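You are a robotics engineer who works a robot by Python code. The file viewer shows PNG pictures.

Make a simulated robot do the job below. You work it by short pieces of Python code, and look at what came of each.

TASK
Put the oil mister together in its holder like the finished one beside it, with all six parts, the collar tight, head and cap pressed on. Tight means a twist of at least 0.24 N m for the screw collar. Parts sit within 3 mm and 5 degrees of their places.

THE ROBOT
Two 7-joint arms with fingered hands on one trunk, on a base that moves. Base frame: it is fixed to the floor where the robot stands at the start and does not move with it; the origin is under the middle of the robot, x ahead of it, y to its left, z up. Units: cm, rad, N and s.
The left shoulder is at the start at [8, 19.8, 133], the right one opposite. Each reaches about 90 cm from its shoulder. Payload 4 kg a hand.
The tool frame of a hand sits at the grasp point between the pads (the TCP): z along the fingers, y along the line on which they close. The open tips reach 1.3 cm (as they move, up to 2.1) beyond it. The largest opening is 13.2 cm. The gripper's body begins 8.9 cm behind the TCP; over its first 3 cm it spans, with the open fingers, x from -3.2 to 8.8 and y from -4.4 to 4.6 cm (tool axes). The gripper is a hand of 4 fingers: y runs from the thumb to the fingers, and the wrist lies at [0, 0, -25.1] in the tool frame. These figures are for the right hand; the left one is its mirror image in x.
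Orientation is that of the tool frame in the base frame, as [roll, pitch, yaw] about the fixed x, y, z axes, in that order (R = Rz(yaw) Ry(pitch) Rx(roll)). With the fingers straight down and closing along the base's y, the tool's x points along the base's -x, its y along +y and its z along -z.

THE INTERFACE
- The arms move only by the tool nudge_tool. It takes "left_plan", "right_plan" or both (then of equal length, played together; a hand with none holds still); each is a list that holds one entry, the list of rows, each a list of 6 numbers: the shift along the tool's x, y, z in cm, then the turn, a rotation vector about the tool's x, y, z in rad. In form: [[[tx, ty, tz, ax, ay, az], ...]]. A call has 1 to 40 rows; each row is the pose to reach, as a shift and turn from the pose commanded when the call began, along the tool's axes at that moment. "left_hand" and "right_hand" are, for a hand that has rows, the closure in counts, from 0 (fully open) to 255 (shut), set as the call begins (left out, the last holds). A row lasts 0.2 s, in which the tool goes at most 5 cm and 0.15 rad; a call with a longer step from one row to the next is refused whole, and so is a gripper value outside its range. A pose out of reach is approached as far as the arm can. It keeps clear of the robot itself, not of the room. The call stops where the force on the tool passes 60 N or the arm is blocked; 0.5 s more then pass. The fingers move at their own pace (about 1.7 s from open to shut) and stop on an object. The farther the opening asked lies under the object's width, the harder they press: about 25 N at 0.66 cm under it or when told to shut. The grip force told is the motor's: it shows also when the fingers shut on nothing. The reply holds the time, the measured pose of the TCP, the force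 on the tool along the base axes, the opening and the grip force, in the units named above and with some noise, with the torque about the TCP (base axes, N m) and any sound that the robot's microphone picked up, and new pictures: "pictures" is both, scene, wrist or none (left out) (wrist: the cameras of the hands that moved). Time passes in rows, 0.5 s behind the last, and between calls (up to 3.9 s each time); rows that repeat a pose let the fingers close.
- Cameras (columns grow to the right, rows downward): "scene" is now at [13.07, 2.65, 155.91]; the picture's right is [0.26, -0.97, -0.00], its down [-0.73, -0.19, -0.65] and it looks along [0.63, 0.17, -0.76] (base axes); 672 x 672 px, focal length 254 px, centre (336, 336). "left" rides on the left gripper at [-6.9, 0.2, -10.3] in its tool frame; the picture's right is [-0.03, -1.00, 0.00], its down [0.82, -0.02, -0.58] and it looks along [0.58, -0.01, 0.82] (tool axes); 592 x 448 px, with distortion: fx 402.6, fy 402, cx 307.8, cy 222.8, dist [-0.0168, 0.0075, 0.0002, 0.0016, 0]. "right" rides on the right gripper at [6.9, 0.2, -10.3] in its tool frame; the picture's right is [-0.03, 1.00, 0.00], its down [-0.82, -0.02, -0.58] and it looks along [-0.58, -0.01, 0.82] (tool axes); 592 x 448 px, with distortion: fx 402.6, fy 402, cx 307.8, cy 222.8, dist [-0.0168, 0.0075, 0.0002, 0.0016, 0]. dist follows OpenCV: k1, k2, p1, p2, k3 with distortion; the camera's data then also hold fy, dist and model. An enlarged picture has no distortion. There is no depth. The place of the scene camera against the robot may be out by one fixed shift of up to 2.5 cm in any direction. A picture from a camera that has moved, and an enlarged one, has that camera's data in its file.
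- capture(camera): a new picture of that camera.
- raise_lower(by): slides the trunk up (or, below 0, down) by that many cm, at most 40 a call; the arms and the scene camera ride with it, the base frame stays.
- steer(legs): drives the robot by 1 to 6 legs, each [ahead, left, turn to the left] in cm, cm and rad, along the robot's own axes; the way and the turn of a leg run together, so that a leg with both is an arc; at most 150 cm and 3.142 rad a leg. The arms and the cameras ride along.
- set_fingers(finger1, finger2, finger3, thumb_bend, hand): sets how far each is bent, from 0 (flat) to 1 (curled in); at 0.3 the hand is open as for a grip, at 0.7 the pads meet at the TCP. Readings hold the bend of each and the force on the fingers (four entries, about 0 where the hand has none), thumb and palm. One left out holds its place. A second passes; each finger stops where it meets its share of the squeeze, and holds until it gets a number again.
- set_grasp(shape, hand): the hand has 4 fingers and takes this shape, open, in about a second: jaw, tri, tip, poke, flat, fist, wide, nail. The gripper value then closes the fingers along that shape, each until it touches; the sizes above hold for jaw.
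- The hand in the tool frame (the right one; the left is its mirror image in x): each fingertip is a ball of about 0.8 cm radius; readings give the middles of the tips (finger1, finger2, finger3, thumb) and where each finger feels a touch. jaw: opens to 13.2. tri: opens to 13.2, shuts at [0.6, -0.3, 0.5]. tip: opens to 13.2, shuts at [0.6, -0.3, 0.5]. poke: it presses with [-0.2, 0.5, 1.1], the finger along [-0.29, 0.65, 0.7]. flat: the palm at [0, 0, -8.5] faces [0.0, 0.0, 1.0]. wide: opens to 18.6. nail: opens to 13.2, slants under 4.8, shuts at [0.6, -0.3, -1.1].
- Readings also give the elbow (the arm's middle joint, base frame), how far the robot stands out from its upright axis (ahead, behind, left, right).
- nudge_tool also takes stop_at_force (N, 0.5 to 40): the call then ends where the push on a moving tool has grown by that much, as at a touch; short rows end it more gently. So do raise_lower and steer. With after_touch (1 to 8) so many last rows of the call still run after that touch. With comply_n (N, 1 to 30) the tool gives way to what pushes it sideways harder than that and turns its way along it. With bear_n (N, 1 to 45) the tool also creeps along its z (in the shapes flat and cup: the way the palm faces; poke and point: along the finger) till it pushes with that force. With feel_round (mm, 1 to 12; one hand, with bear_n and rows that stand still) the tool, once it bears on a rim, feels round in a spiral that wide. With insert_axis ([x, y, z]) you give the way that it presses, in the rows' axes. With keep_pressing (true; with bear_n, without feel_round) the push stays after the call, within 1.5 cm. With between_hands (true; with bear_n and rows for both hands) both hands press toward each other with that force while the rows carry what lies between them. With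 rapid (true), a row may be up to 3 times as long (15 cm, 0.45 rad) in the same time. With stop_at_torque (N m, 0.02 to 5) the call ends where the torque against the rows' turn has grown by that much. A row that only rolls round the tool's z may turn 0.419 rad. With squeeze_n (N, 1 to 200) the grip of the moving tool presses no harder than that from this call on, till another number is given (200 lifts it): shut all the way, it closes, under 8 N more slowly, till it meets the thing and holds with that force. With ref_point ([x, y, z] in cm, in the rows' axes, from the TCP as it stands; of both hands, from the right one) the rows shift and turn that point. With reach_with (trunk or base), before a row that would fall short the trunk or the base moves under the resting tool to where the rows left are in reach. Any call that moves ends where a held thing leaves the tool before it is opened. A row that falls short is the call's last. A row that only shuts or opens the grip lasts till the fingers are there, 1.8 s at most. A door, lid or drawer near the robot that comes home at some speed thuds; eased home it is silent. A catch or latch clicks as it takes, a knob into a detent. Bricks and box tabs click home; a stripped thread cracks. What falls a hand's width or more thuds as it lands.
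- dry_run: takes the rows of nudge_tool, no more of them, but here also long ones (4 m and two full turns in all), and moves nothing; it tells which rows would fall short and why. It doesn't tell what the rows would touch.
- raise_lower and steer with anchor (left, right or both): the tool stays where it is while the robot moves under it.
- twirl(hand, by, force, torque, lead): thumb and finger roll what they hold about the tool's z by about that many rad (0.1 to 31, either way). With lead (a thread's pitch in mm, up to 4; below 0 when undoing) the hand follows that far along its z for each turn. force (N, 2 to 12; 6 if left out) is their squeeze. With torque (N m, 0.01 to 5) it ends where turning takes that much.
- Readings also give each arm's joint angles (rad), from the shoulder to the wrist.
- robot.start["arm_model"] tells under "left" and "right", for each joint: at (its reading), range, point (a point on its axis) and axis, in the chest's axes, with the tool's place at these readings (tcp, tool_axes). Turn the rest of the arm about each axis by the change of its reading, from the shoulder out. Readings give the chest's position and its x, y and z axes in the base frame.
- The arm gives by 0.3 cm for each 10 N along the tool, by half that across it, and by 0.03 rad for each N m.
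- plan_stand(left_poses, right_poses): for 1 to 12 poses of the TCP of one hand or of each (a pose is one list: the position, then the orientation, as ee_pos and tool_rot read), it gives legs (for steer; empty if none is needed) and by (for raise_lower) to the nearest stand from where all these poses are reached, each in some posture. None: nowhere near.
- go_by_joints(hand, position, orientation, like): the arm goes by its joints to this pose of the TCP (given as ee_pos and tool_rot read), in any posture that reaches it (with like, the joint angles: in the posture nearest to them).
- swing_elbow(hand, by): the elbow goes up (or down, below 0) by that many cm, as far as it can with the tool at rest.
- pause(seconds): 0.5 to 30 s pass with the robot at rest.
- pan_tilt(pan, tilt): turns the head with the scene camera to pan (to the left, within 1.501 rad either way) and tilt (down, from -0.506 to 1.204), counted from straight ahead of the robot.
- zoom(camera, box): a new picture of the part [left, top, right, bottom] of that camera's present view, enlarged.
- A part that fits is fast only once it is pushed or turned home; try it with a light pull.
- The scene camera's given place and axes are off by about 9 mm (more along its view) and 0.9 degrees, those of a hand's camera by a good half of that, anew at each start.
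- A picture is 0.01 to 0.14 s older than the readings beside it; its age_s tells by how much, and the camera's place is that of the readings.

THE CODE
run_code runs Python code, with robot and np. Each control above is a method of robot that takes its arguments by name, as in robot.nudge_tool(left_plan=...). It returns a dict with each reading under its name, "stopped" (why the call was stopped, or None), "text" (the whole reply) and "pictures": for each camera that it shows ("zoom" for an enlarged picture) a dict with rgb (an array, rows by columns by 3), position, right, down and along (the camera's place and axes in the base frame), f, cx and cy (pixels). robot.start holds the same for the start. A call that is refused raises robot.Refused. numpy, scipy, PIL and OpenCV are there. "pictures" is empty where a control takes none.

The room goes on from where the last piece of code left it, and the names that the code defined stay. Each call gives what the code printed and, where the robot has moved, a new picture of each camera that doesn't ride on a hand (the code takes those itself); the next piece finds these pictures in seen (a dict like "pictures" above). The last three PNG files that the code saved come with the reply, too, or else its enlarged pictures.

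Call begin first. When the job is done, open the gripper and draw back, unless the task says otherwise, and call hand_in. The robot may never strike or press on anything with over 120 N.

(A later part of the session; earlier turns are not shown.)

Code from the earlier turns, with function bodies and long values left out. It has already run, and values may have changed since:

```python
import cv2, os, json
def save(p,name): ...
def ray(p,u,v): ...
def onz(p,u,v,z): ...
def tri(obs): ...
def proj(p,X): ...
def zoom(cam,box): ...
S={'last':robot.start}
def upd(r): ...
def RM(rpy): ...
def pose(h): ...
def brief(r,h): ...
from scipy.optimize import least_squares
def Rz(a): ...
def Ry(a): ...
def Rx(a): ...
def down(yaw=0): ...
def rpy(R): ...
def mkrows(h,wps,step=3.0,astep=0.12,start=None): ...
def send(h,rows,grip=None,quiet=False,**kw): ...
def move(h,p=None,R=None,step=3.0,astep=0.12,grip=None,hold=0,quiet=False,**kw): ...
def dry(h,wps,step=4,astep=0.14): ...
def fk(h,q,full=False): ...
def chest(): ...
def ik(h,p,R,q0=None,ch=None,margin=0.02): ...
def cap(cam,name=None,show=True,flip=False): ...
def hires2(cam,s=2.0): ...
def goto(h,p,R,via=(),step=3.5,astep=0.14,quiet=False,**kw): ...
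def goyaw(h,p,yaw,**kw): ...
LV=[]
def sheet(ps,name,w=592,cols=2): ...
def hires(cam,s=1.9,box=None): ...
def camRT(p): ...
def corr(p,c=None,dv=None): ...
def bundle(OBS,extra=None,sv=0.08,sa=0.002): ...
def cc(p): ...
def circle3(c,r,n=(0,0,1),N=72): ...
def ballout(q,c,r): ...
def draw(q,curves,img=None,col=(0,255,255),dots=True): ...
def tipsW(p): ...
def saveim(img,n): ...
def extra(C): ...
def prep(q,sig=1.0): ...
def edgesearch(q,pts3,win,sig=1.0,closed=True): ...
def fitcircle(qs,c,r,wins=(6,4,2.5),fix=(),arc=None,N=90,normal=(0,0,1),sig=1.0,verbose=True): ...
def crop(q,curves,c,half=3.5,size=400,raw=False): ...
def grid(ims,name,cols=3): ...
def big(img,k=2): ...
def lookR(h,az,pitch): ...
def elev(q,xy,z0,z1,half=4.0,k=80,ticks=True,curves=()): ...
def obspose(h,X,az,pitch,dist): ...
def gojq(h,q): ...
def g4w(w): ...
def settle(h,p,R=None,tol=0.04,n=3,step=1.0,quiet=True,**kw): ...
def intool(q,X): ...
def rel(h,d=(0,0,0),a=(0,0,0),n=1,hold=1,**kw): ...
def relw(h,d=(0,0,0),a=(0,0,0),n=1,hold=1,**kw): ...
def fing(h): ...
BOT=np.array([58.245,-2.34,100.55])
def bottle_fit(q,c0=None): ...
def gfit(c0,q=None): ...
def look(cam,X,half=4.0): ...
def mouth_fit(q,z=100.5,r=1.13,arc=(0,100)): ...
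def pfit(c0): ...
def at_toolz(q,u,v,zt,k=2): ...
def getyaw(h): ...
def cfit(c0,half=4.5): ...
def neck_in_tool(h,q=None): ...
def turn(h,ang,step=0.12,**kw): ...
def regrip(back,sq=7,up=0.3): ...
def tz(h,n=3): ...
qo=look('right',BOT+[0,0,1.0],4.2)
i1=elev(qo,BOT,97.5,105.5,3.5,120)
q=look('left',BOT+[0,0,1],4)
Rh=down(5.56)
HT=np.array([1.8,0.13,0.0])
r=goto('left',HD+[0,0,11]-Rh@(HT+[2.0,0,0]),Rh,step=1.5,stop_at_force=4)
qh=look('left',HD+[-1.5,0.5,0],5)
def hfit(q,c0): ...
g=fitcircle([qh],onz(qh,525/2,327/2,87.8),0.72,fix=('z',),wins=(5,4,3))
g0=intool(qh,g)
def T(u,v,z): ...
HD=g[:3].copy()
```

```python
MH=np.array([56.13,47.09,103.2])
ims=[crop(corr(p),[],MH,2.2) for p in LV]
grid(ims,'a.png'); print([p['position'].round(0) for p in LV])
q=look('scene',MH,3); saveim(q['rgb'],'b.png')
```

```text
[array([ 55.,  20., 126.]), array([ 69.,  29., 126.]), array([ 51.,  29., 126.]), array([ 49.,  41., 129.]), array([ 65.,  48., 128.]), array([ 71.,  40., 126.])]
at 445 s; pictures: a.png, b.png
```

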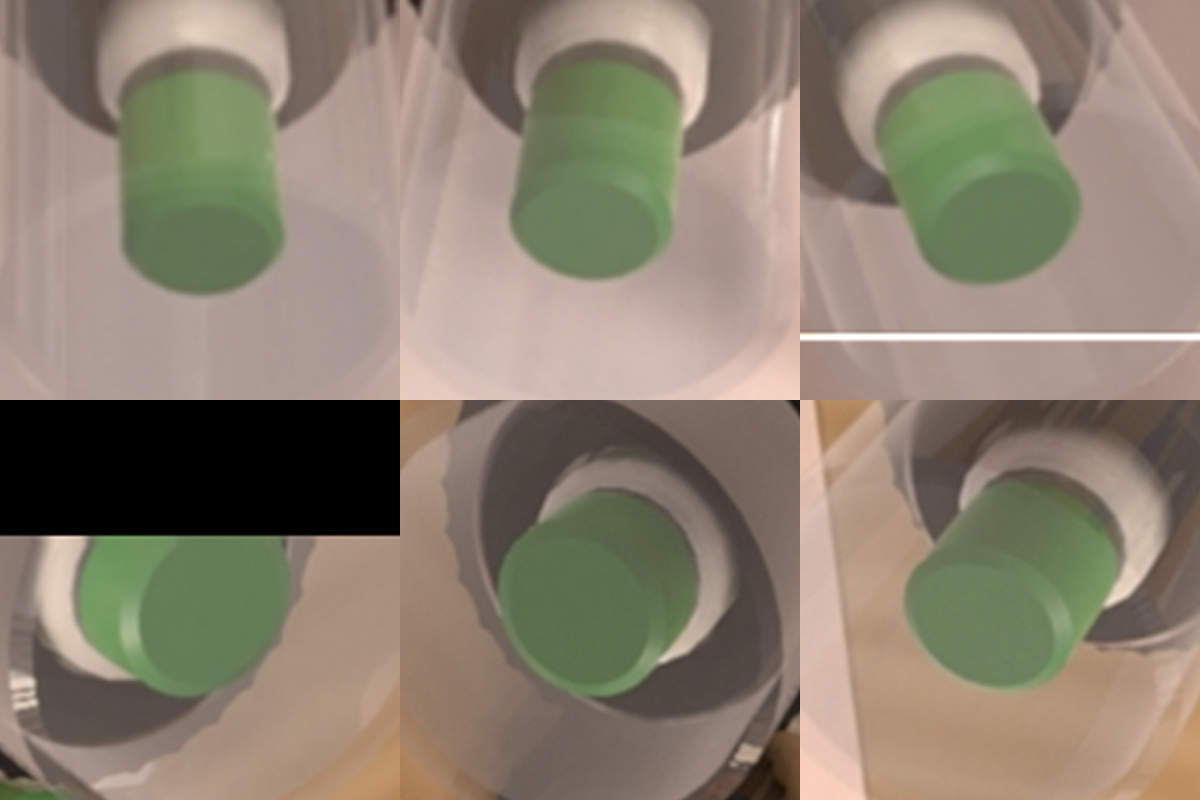

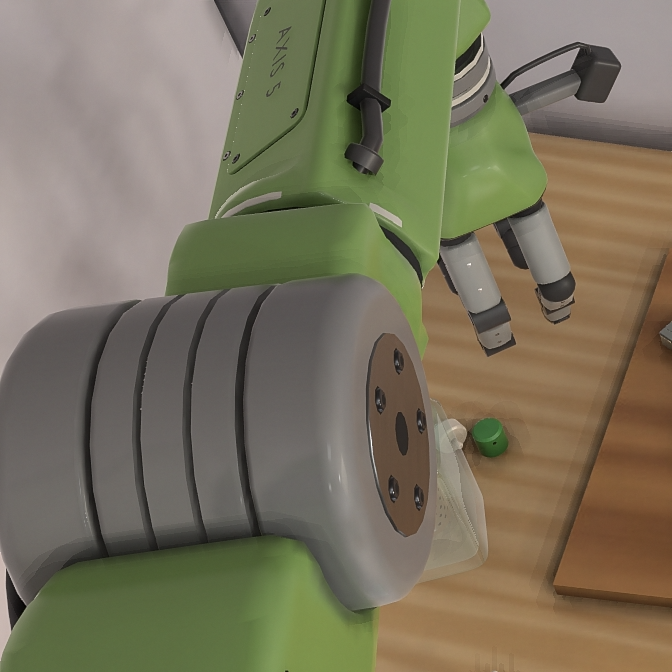

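```python
Rh=down(5.5)
r=goto('left',HD+[0,0,7]-Rh@(HT+[0.6,0,0]),Rh,step=1.0,stop_at_force=3)
r=goto('left',HD+[0,0,2.6]-Rh@(HT+[0.1,0,0]),Rh,step=0.7,stop_at_force=3)
upd(robot.pause(seconds=0.5))
def headfit(c0,half=3.5,free=False):
    q=look('left',c0,half)
    g=fitcircle([q],np.array(c0)-[0,0,0.15],0.875,fix=('r',) if free else ('r','z'),wins=(20,10,5,3),arc=(70,115))
    g[2]+=0.15; print('head top in tool',intool(q,g)); return g,q
g,q=headfit(HD)
saveim(big(draw(q,[circle3(g[:3],0.73),circle3(g[:3]-[0,0,0.15],0.875),circle3(g[:3]-[0,0,1.78],0.875)]+[ballout(q,c,0.8) for c in tipsW(q)])),'a.png')
q=look('right',[60,46,93],10); saveim(big(q['rgb'][::-1,::-1]),'b.png')
```

```text
left t 447.0 pos [64.68, 45.23, 94.81] rot [-3.137, -0.003, 2.36] F [0.3, 0.1, 0.1] T [-0.03, 0.01, -0.02] w 3.01 gf 0.1 stopped None
left t 449.3 pos [64.21, 45.61, 90.46] rot [-3.141, 0.003, 2.36] F [0.6, -0.6, -0.2] T [0.01, -0.04, 0.02] w 3.01 gf 0.1 stopped None
circle [62.943 47.084 87.65   0.875] med 0.2
head top in tool [1.878 0.308 2.616]
at 450 s; pictures: scene, a.png, b.png
```

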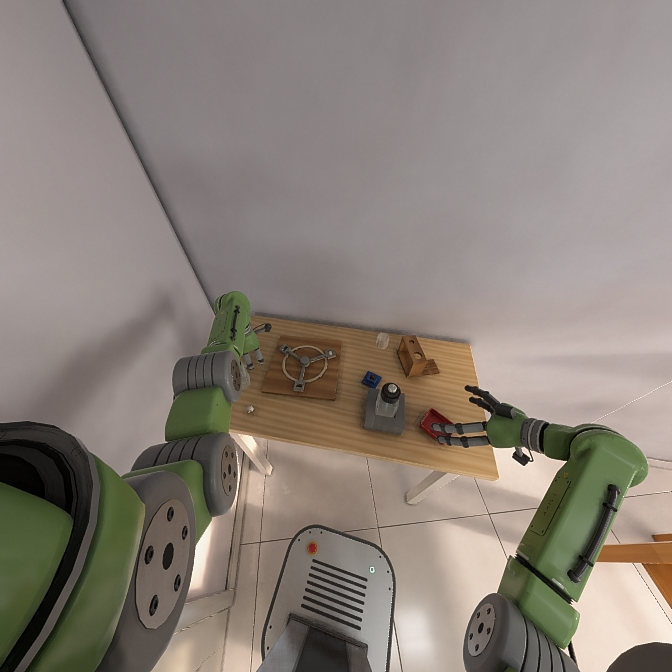

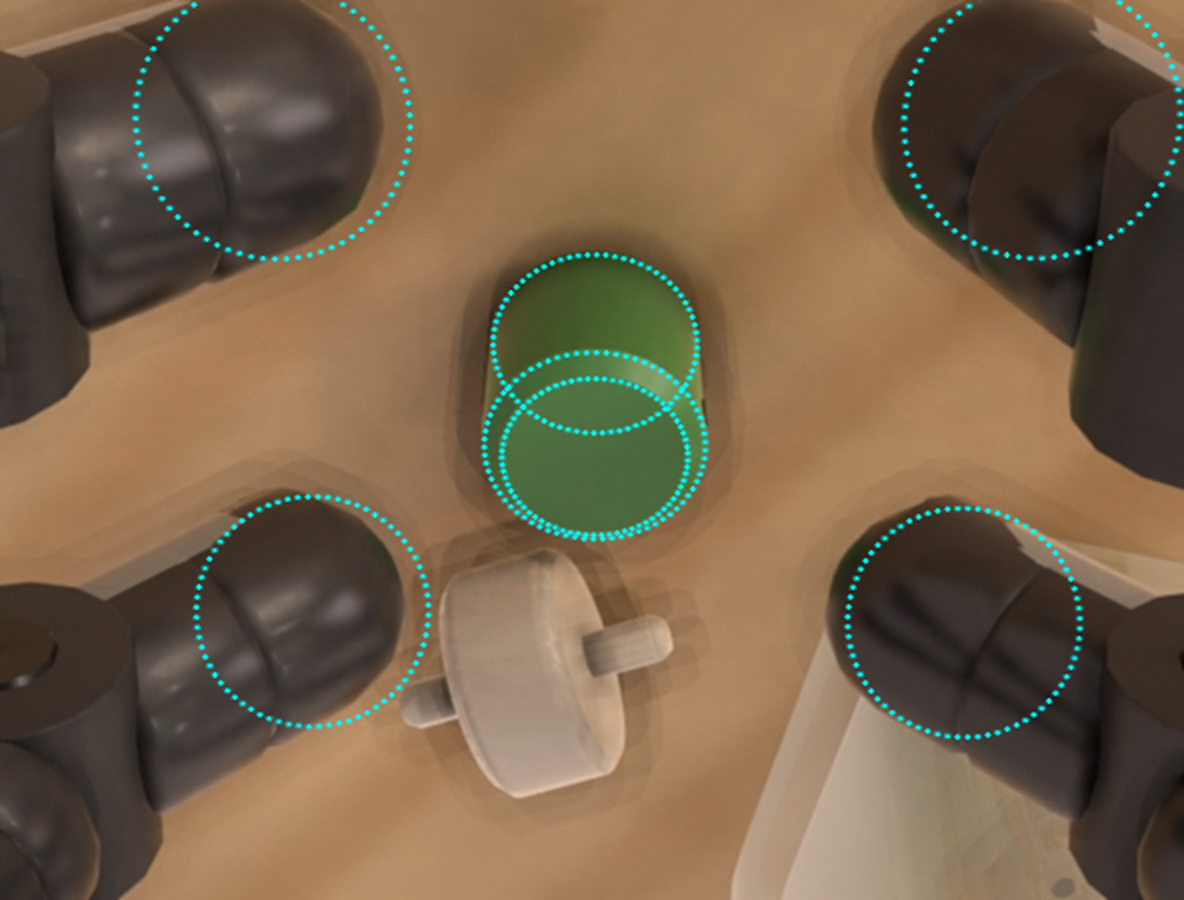

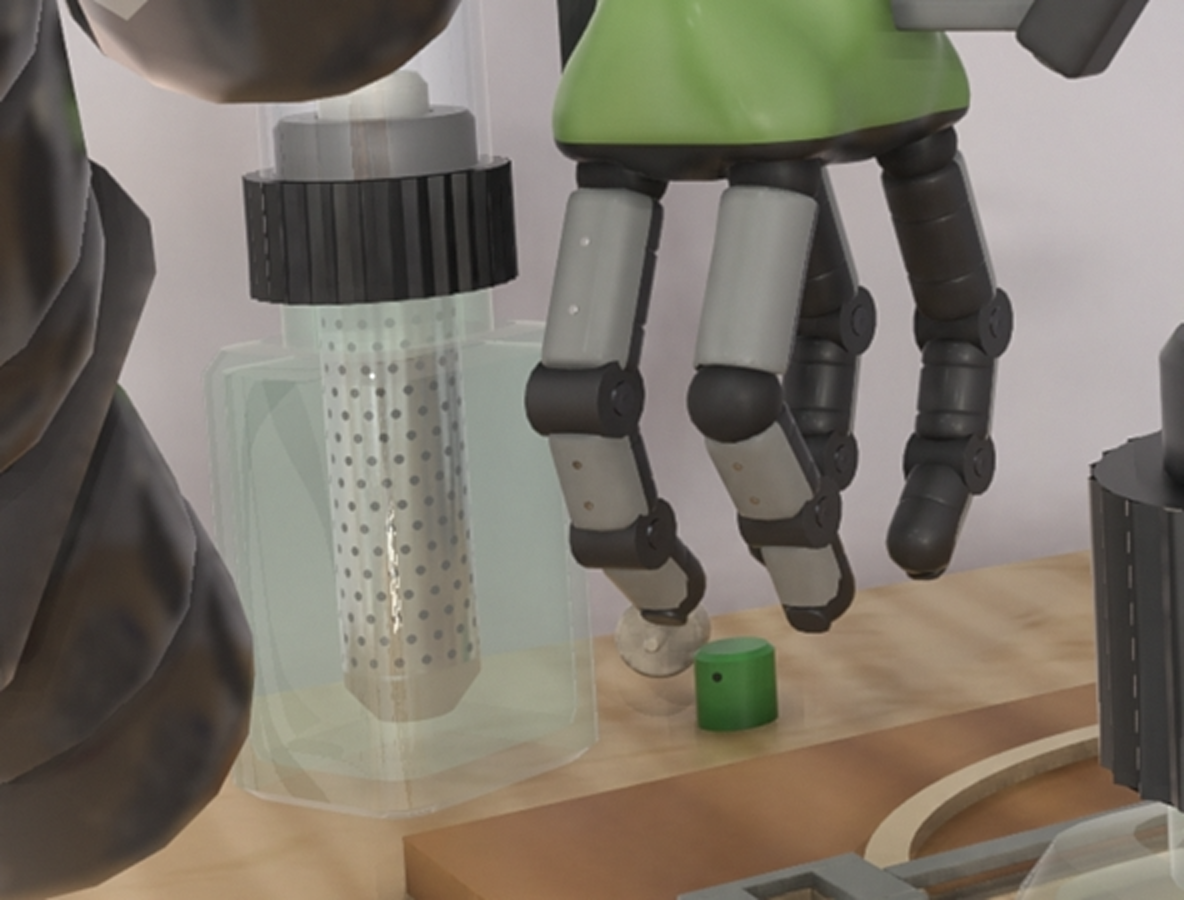

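```python
r=rel('left',(0.06,0.13,2.45),n=8,hold=3,stop_at_force=2.5); fing('left')
g,q=headfit(HD,3.0)
g2=fitcircle([q],g[:3]-[0,0,0.15],0.875,fix=('r',),wins=(6,4,3),arc=(60,120)); print(intool(q,g2)-[0,0,0.15])
saveim(big(draw(q,[circle3(g[:3],0.73),circle3(g[:3]-[0,0,0.15],0.875),circle3(g[:3]-[0,0,1.78],0.875)]+[ballout(q,c+q['R'][:,1]*0.17,0.8) for c in tipsW(q)])),'a.png')
q=look('right',[62,46,90],6); saveim(big(q['rgb'][::-1,::-1]),'b.png')
```

```text
left t 452.1 pos [64.34, 45.74, 88.01] rot [3.141, 0.005, 2.36] F [0.0, -0.1, 0.6] T [0.02, 0.02, 0.01] w 3.01 gf 0.0 stopped None
   tips [[-1.82, 2.24, 0.54], [1.82, 2.27, 0.54], [1.84, -2.27, 0.5], [-1.89, -2.3, 0.52]] ff [0.1, 0.1, 0.0, 0.1, 0.1, 0.1]
circle [62.873 47.154 87.65   0.875] med 0.55
head top in tool [1.833 0.102 0.299]
circle [62.983 47.047 87.827  0.875] med 0.14
[1.68  0.104 0.123]
at 452 s; pictures: scene, a.png, b.png
```

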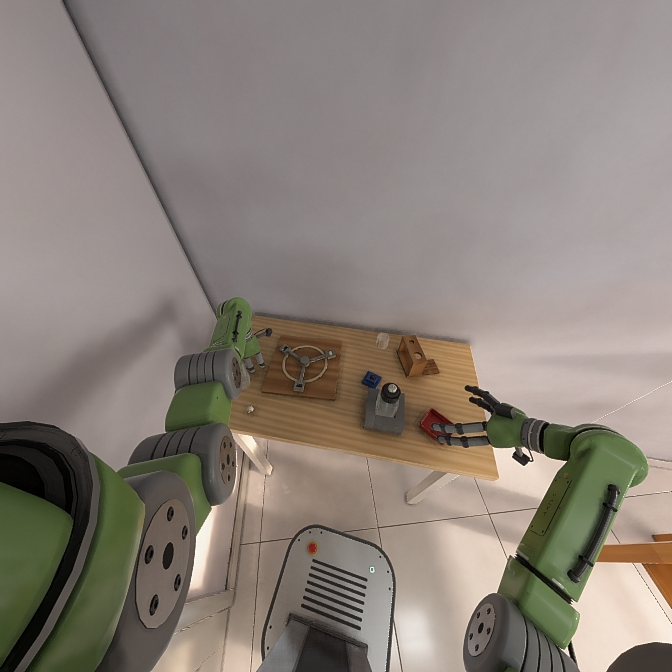

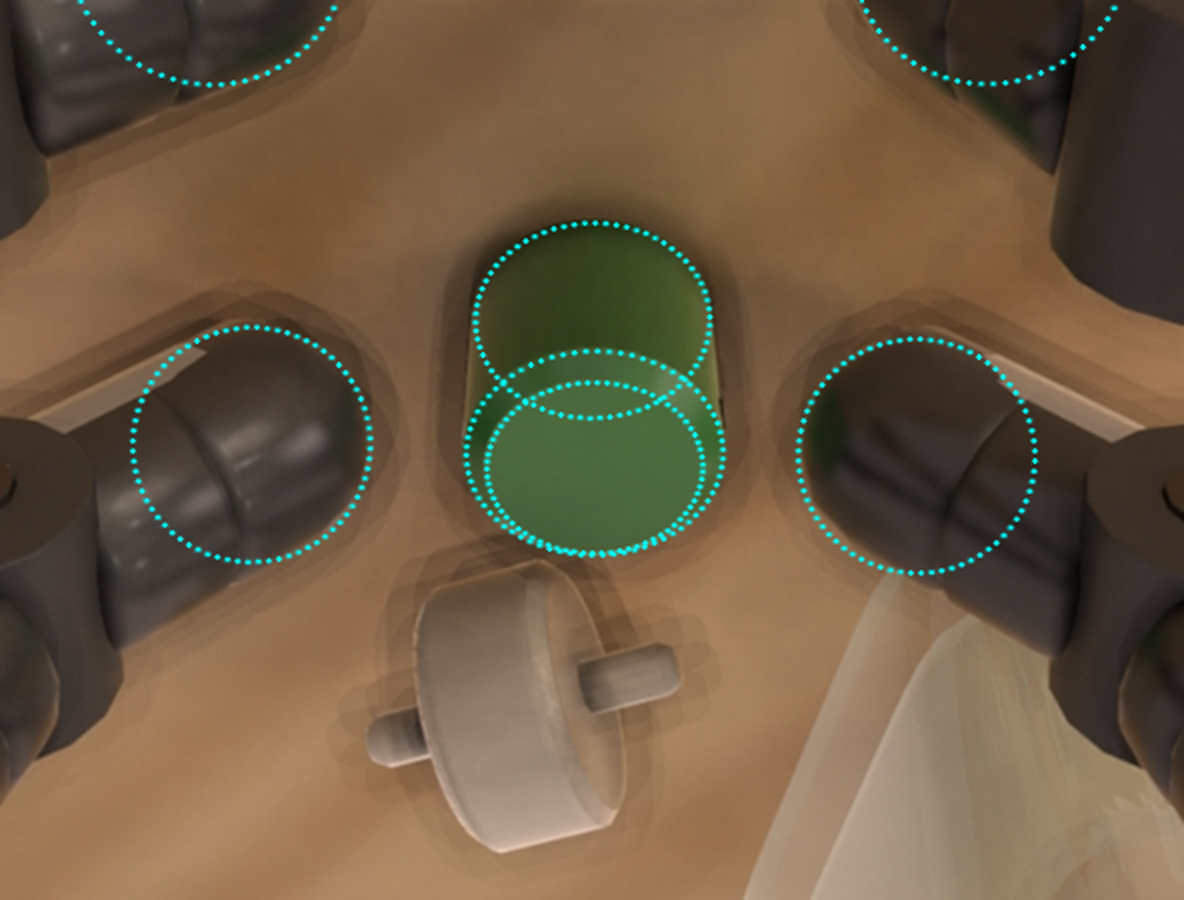

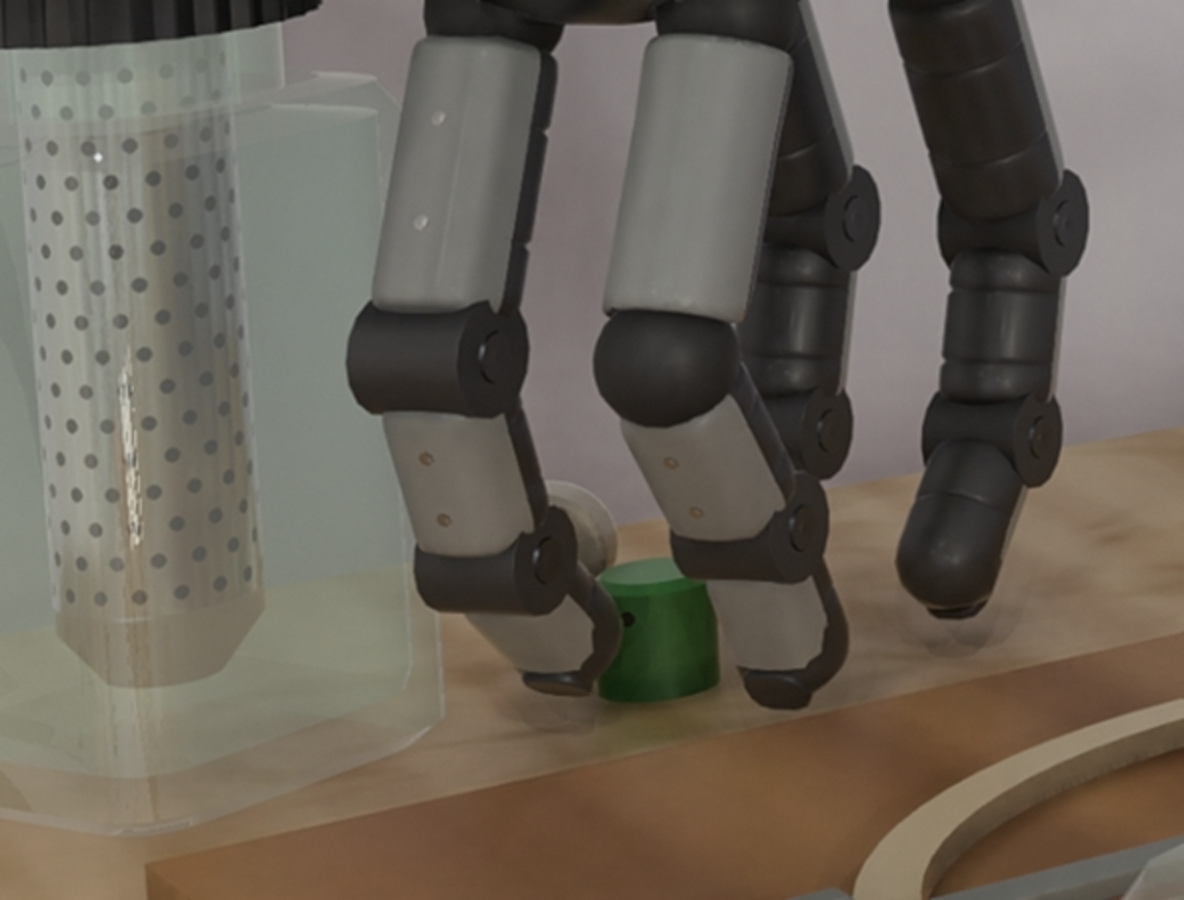

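```python
r=rel('left',(-0.1,-0.06,0.08),n=1,hold=3,stop_at_force=2.5)
def headfit2(c0,half=3.0):
    q=look('left',c0,half)
    g=fitcircle([q],np.array(c0)-[0,0,0.15],0.875,fix=('r','z'),wins=(20,10,5,3),arc=(70,115),verbose=False)
    g=fitcircle([q],g[:3],0.875,fix=('r',),wins=(6,4,3),arc=(60,120),verbose=False)
    g[2]+=0.15; print('head top in tool',intool(q,g)); return g,q
g,q=headfit2(HD+[0,0,0.1]); print(S['last']['left_bend'])
r=upd(robot.set_fingers(hand='left',finger2=0.632,finger3=0.632)); fing('left'); print(r['left_bend'])
g,q=headfit2(HD+[0,0,0.1])
saveim(big(draw(q,[circle3(g[:3],0.73),circle3(g[:3]-[0,0,0.15],0.875),circle3(g[:3]-[0,0,1.78],0.875)]+[ballout(q,c+q['R'][:,1]*0.17,0.8) for c in tipsW(q)])),'a.png')
```

```text
left t 453.1 pos [64.27, 45.67, 87.9] rot [-3.141, 0.005, 2.36] F [0.4, 0.4, 0.0] T [0.0, 0.04, -0.02] w 3.01 gf 0.1 stopped None
head top in tool [2.372 0.149 0.195]
[0.61, 0.61, 0.61, 0.61]
   tips [[-1.82, 2.24, 0.54], [1.81, 1.97, 0.55], [1.84, -2.07, 0.45], [-1.89, -2.3, 0.52]] ff [0.1, 0.0, 0.1, 0.1, 0.1, 0.0]
[0.61, 0.63, 0.63, 0.61]
head top in tool [ 1.843  0.061 -0.082]
at 454 s; pictures: scene, a.png
```

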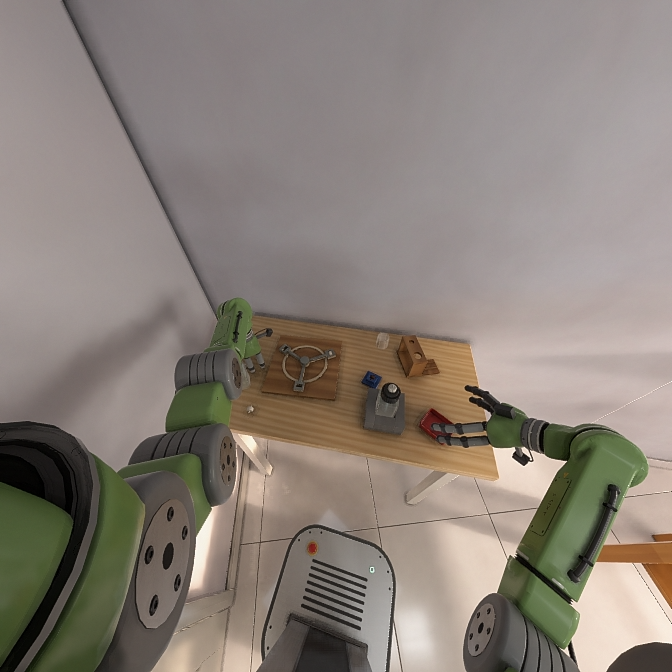

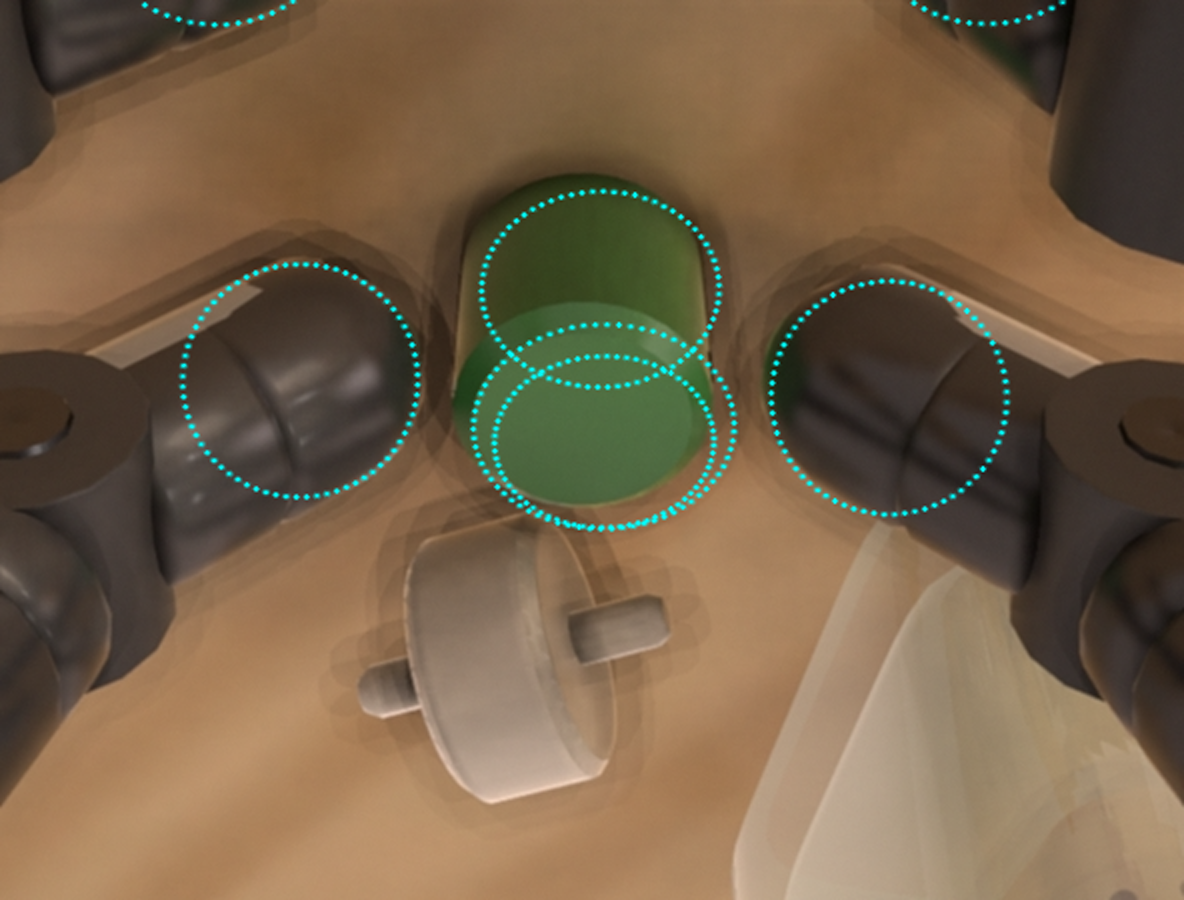

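```python
def green_contour(q):
    im=np.asarray(q['rgb']).astype(np.float32); im=cv2.GaussianBlur(im,(0,0),0.8)
    gi=(im[...,1]-im[...,0])/(im[...,1]+im[...,0]+8)
    up=cv2.resize(gi,None,fx=3,fy=3,interpolation=cv2.INTER_CUBIC)
    m=(up>0.03).astype(np.uint8)
    m=cv2.morphologyEx(m,cv2.MORPH_OPEN,np.ones((7,7),np.uint8))
    cs,_=cv2.findContours(m,cv2.RETR_EXTERNAL,cv2.CHAIN_APPROX_NONE); c=max(cs,key=cv2.contourArea)[:,0,:].astype(float)
    return (c[::4]+0.5)/3
def headrings(top,ax):
    ax=np.array(ax,float); ax/=np.linalg.norm(ax)
    return [circle3(top,0.73,ax),circle3(top-ax*0.15,0.875,ax),circle3(top-ax*1.78,0.875,ax)]
def sdist(hull,pts):
    a=hull; b=np.roll(hull,-1,0); e=b-a; n=np.c_[e[:,1],-e[:,0]]; n/=np.linalg.norm(n,axis=1)[:,None]+1e-12
    if ((hull.mean(0)-a)*n).sum(1).mean()>0: n=-n
    return ((pts[:,None]-a[None])*n[None]).sum(-1).max(1)
from scipy.spatial import ConvexHull
def headsil(qs,top0,tilt=False):
    cs=[green_contour(q) for q in qs]
    def f(x):
        ax=[x[3],x[4],1] if tilt else [0,0,1]; res=[]
        for q,c in zip(qs,cs):
            uv=proj(q,np.vstack(headrings(x[:3],ax))); res.append(sdist(uv[ConvexHull(uv).vertices],c))
        return np.concatenate(res)
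    x0=np.r_[top0,0,0] if tilt else np.array(top0,float)
    s=least_squares(f,x0,loss='soft_l1',f_scale=2,diff_step=1e-5); s=least_squares(f,s.x,loss='cauchy',f_scale=0.7,diff_step=1e-5)
    print('head',s.x,'med',np.median(np.abs(s.fun)).round(2)); return s.x
x=headsil([q],HD); print(intool(q,x))
saveim(big(draw(q,headrings(x,[0,0,1]))),'a.png')
```

```text
head [63.016 47.103 87.545] med 0.74
[1.983 0.183 0.34 ]
at 454 s; pictures: a.png
```

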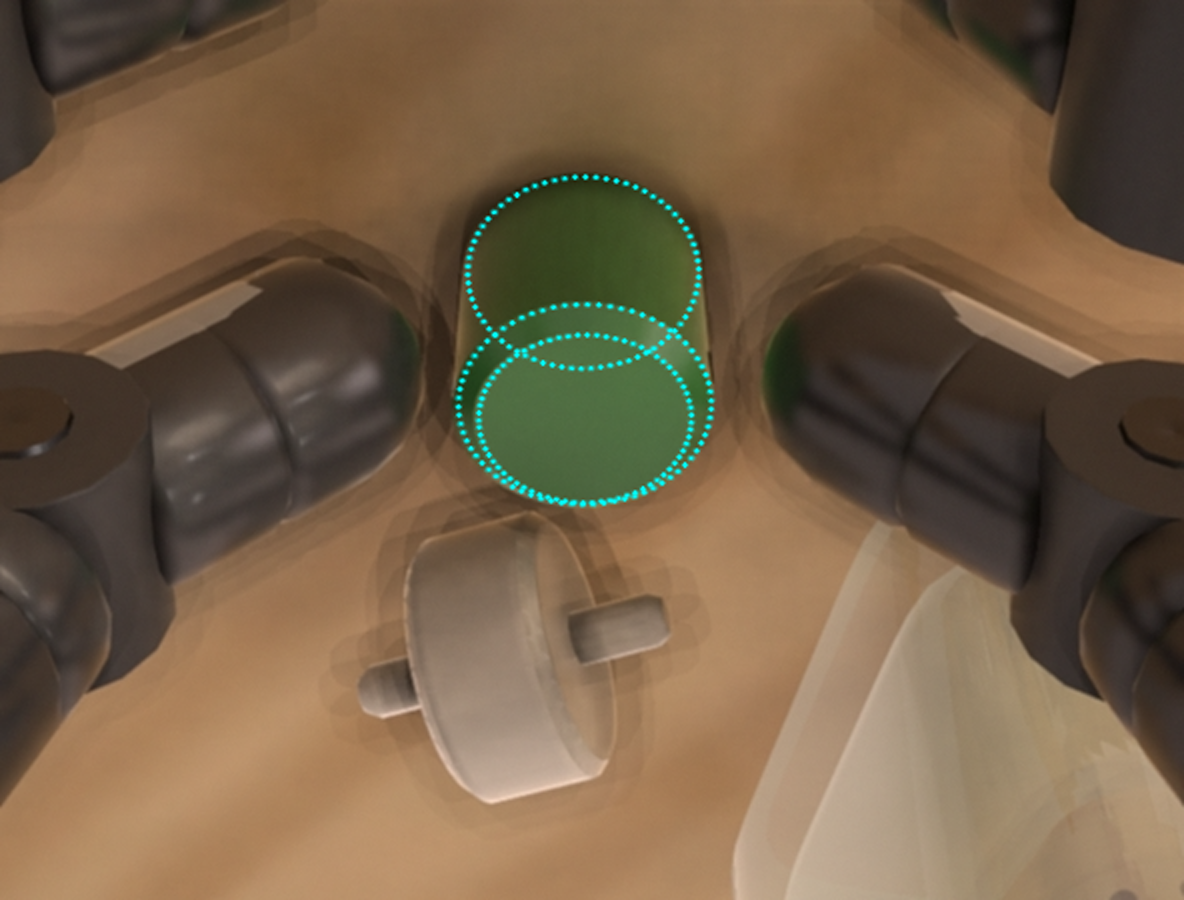

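```python
r=rel('left',(-0.05,0.04,0.03),n=1,hold=2,stop_at_force=2.5)
r=upd(robot.set_fingers(hand='left',finger2=0.645,finger3=0.648)); fing('left'); print(r['left_bend'])
r=upd(robot.set_fingers(hand='left',finger2=0.69,finger3=0.69)); fing('left'); print(r['left_bend']); brief(r,'left')
q=look('left',HD,3.0); saveim(big(q['rgb']),'a.png')
r=relw('left',[0,0,0.8],n=3); fing('left')
q=look('left',HD+[0,0,0.8],3.0); saveim(big(q['rgb']),'c.png')
q=look('right',[62,46,90],6); saveim(big(q['rgb'][::-1,::-1]),'b.png')
```

```text
left t 454.8 pos [64.34, 45.6, 87.88] rot [3.141, 0.005, 2.36] F [-0.6, 0.3, 0.6] T [0.01, 0.01, -0.01] w 3.02 gf 0.1 stopped None
   tips [[-1.82, 2.24, 0.54], [1.78, 1.87, 0.52], [1.79, -1.81, 0.52], [-1.89, -2.3, 0.52]] ff [0.0, 0.0, 0.0, 0.1, 0.1, 0.0]
[0.61, 0.64, 0.64, 0.61]
   tips [[-1.82, 2.24, 0.54], [1.85, 1.54, 0.71], [1.79, -1.59, 0.72], [-1.89, -2.3, 0.52]] ff [0.0, 2.6, 2.6, 0.0, 0.1, 0.0]
[0.61, 0.65, 0.65, 0.61]
left t 456.6 pos [64.33, 45.54, 87.92] rot [3.141, 0.003, 2.36] F [0.1, -1.0, 1.6] T [0.02, 0.04, 0.02] w 3.02 gf 2.7 stopped None
left t 457.6 pos [64.32, 45.58, 88.65] rot [3.141, 0.005, 2.362] F [0.2, 0.3, 0.0] T [-0.02, 0.01, 0.03] w 3.02 gf 2.4 stopped None
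   tips [[-1.82, 2.24, 0.54], [1.85, 1.54, 0.71], [1.85, -1.63, 0.81], [-1.89, -2.3, 0.52]] ff [0.0, 2.4, 2.4, 0.1, 0.0, 0.0]
at 458 s; pictures: scene, a.png, c.png, b.png
```

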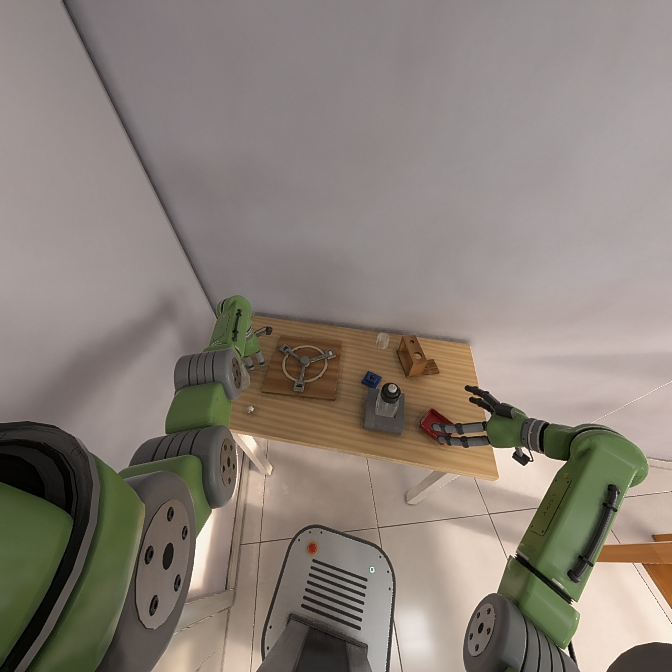

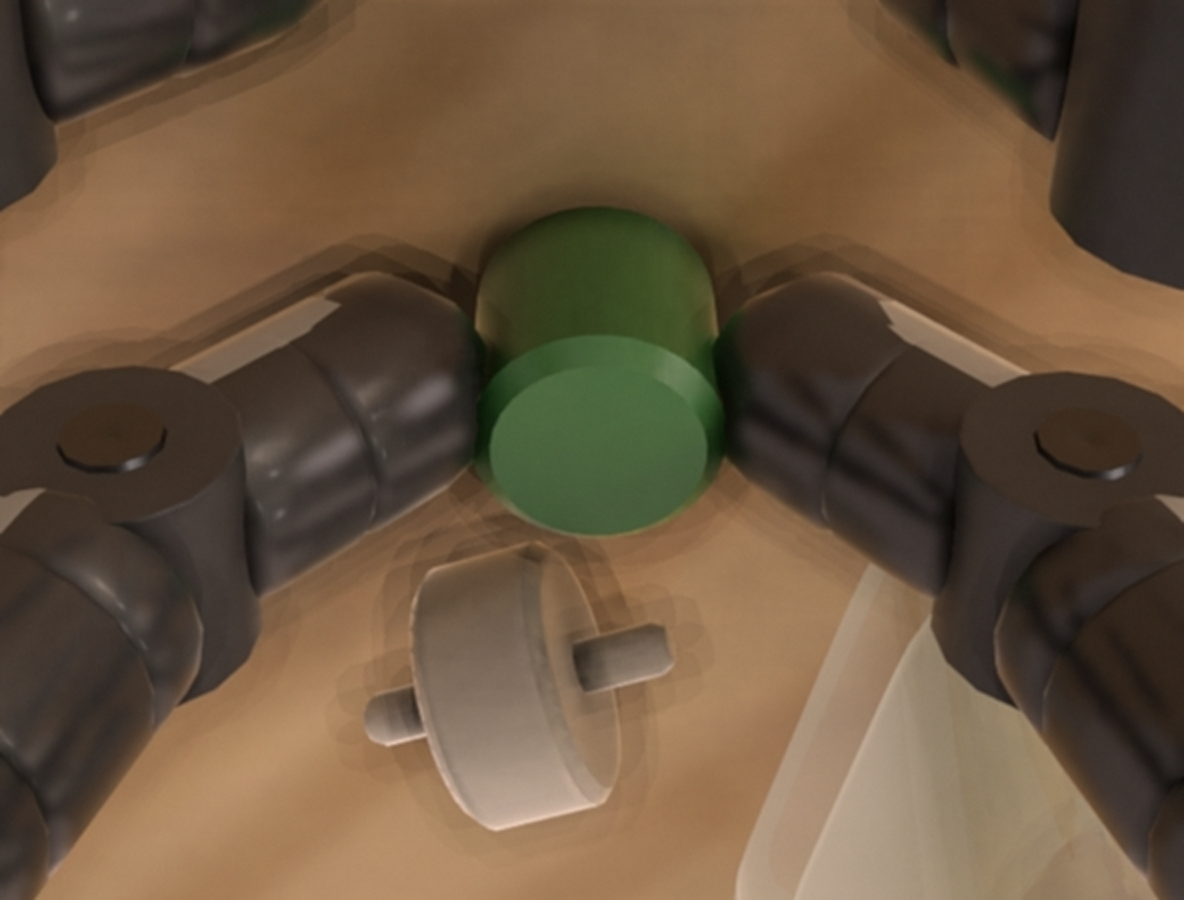

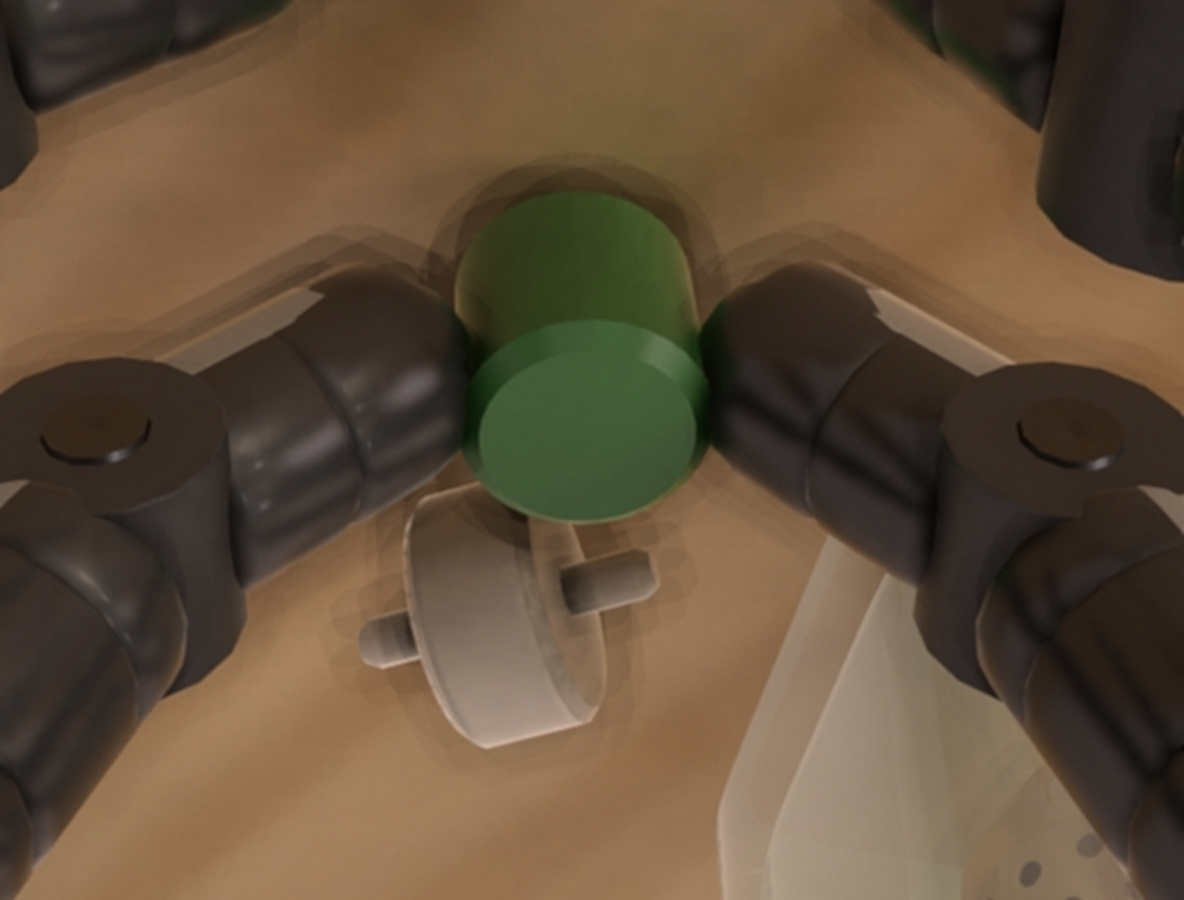

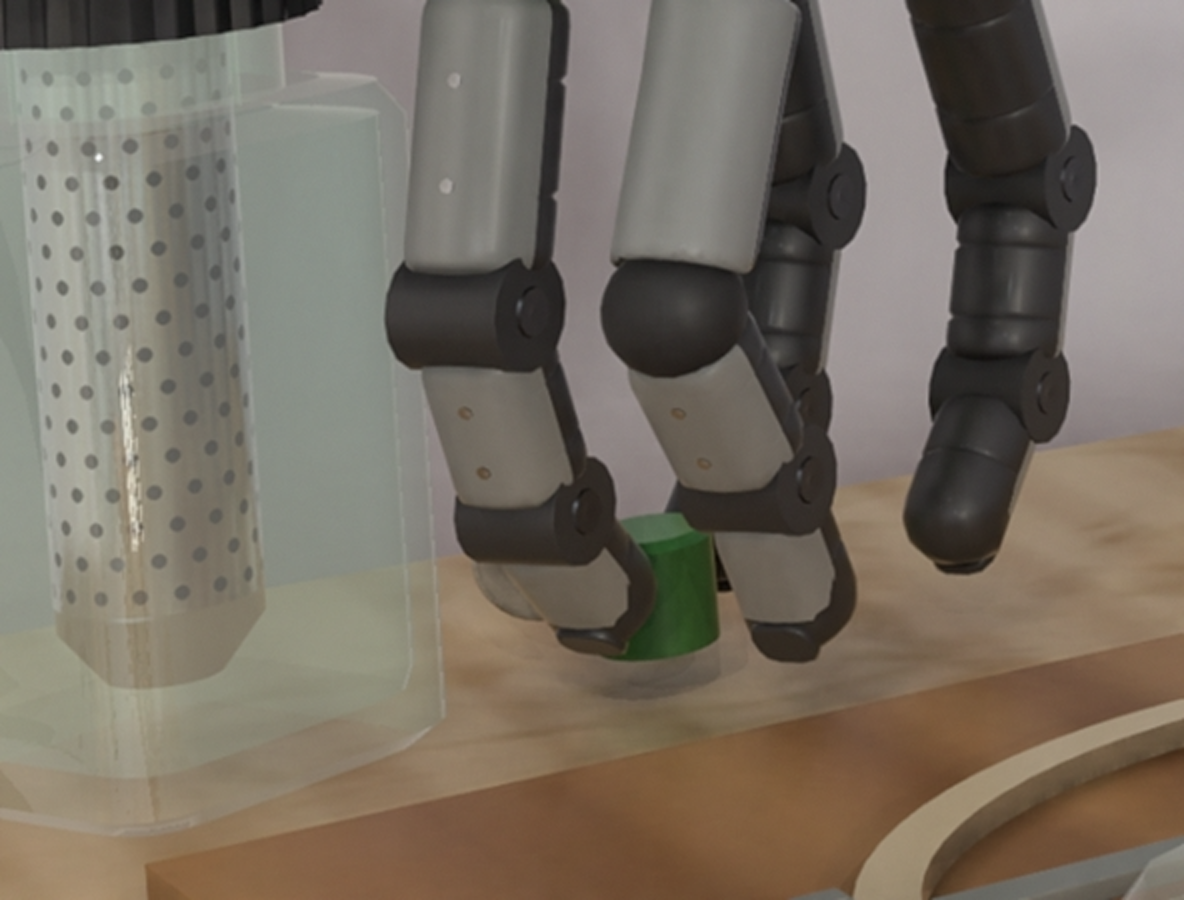

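```python
p_,R_=pose('left')
r=relw('left',R_[:,0]*-0.5+[0,0,2.5],n=4,stop_at_force=3)
r=relw('left',R_[:,0]*-2.5+[0,0,7],n=6,stop_at_force=4); fing('left')
r=goto('left',(66,38,109.5),down(5.5),step=2.5)
HT=np.array([1.75,0.18,0.1])
Rh=down(4.4)
r=goto('left',BOT+[0,0,8.3]-Rh@HT,Rh,step=2.5,astep=0.1); fing('left')
po,Ro=obspose('right',BOT+[0,0,4.8],1.25,2,24); print(po,ik('right',po,Ro))
r=goto('right',po,Ro)
upd(robot.pause(seconds=0.5))
qo=look('right',BOT+[0,0,5.8],3.6)
saveim(elev(qo,BOT,102.5,110,3.5,130),'b.png')
q=look('left',BOT+[0,0,6],3.5); saveim(big(q['rgb']),'a.png')
```

```text
left t 459.0 pos [64.63, 45.29, 91.27] rot [3.141, 0.005, 2.36] F [-0.3, -0.3, -0.5] T [0.02, 0.0, -0.01] w 3.02 gf 2.5 stopped None
left t 462.4 pos [66.34, 43.43, 98.27] rot [3.141, 0.003, 2.362] F [-0.2, -0.1, -0.6] T [0.0, -0.01, 0.02] w 3.02 gf 2.2 stopped None
   tips [[-1.82, 2.24, 0.54], [1.8, 1.4, 0.66], [1.85, -1.63, 0.81], [-1.89, -2.3, 0.52]] ff [0.0, 2.3, 2.4, 0.0, 0.0, 0.0]
left t 464.0 pos [66.16, 37.86, 109.64] rot [3.138, 0.0, 2.351] F [-0.4, 0.9, -0.1] T [-0.02, 0.02, 0.01] w 3.03 gf 2.7 stopped None
left t 468.7 pos [57.59, -3.76, 108.91] rot [-3.141, -0.002, 1.262] F [-0.6, 0.6, 0.1] T [0.0, 0.02, -0.02] w 3.03 gf 2.3 stopped None
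   tips [[-1.82, 2.24, 0.54], [1.8, 1.4, 0.66], [1.85, -1.63, 0.81], [-1.89, -2.3, 0.52]] ff [0.0, 2.2, 2.2, 0.0, 0.0, 0.1]
[ 54.775 -13.418 105.499] (array([ 0.363, -0.495,  1.195,  1.157,  1.735, -2.212, -2.149]), np.float64(2.139693219712156e-05))
right t 469.6 pos [54.88, -13.35, 105.41] rot [3.14, 0.925, -1.894] F [-0.1, -0.4, 0.7] T [0.01, 0.0, -0.03] w 13.14 gf 0.0 stopped None
elev: right dir [ 0.948 -0.318] cam [ 50.565 -25.252 106.173] k 130 centre px 455.0 top z 110
at 470 s; pictures: scene, b.png, a.png
```

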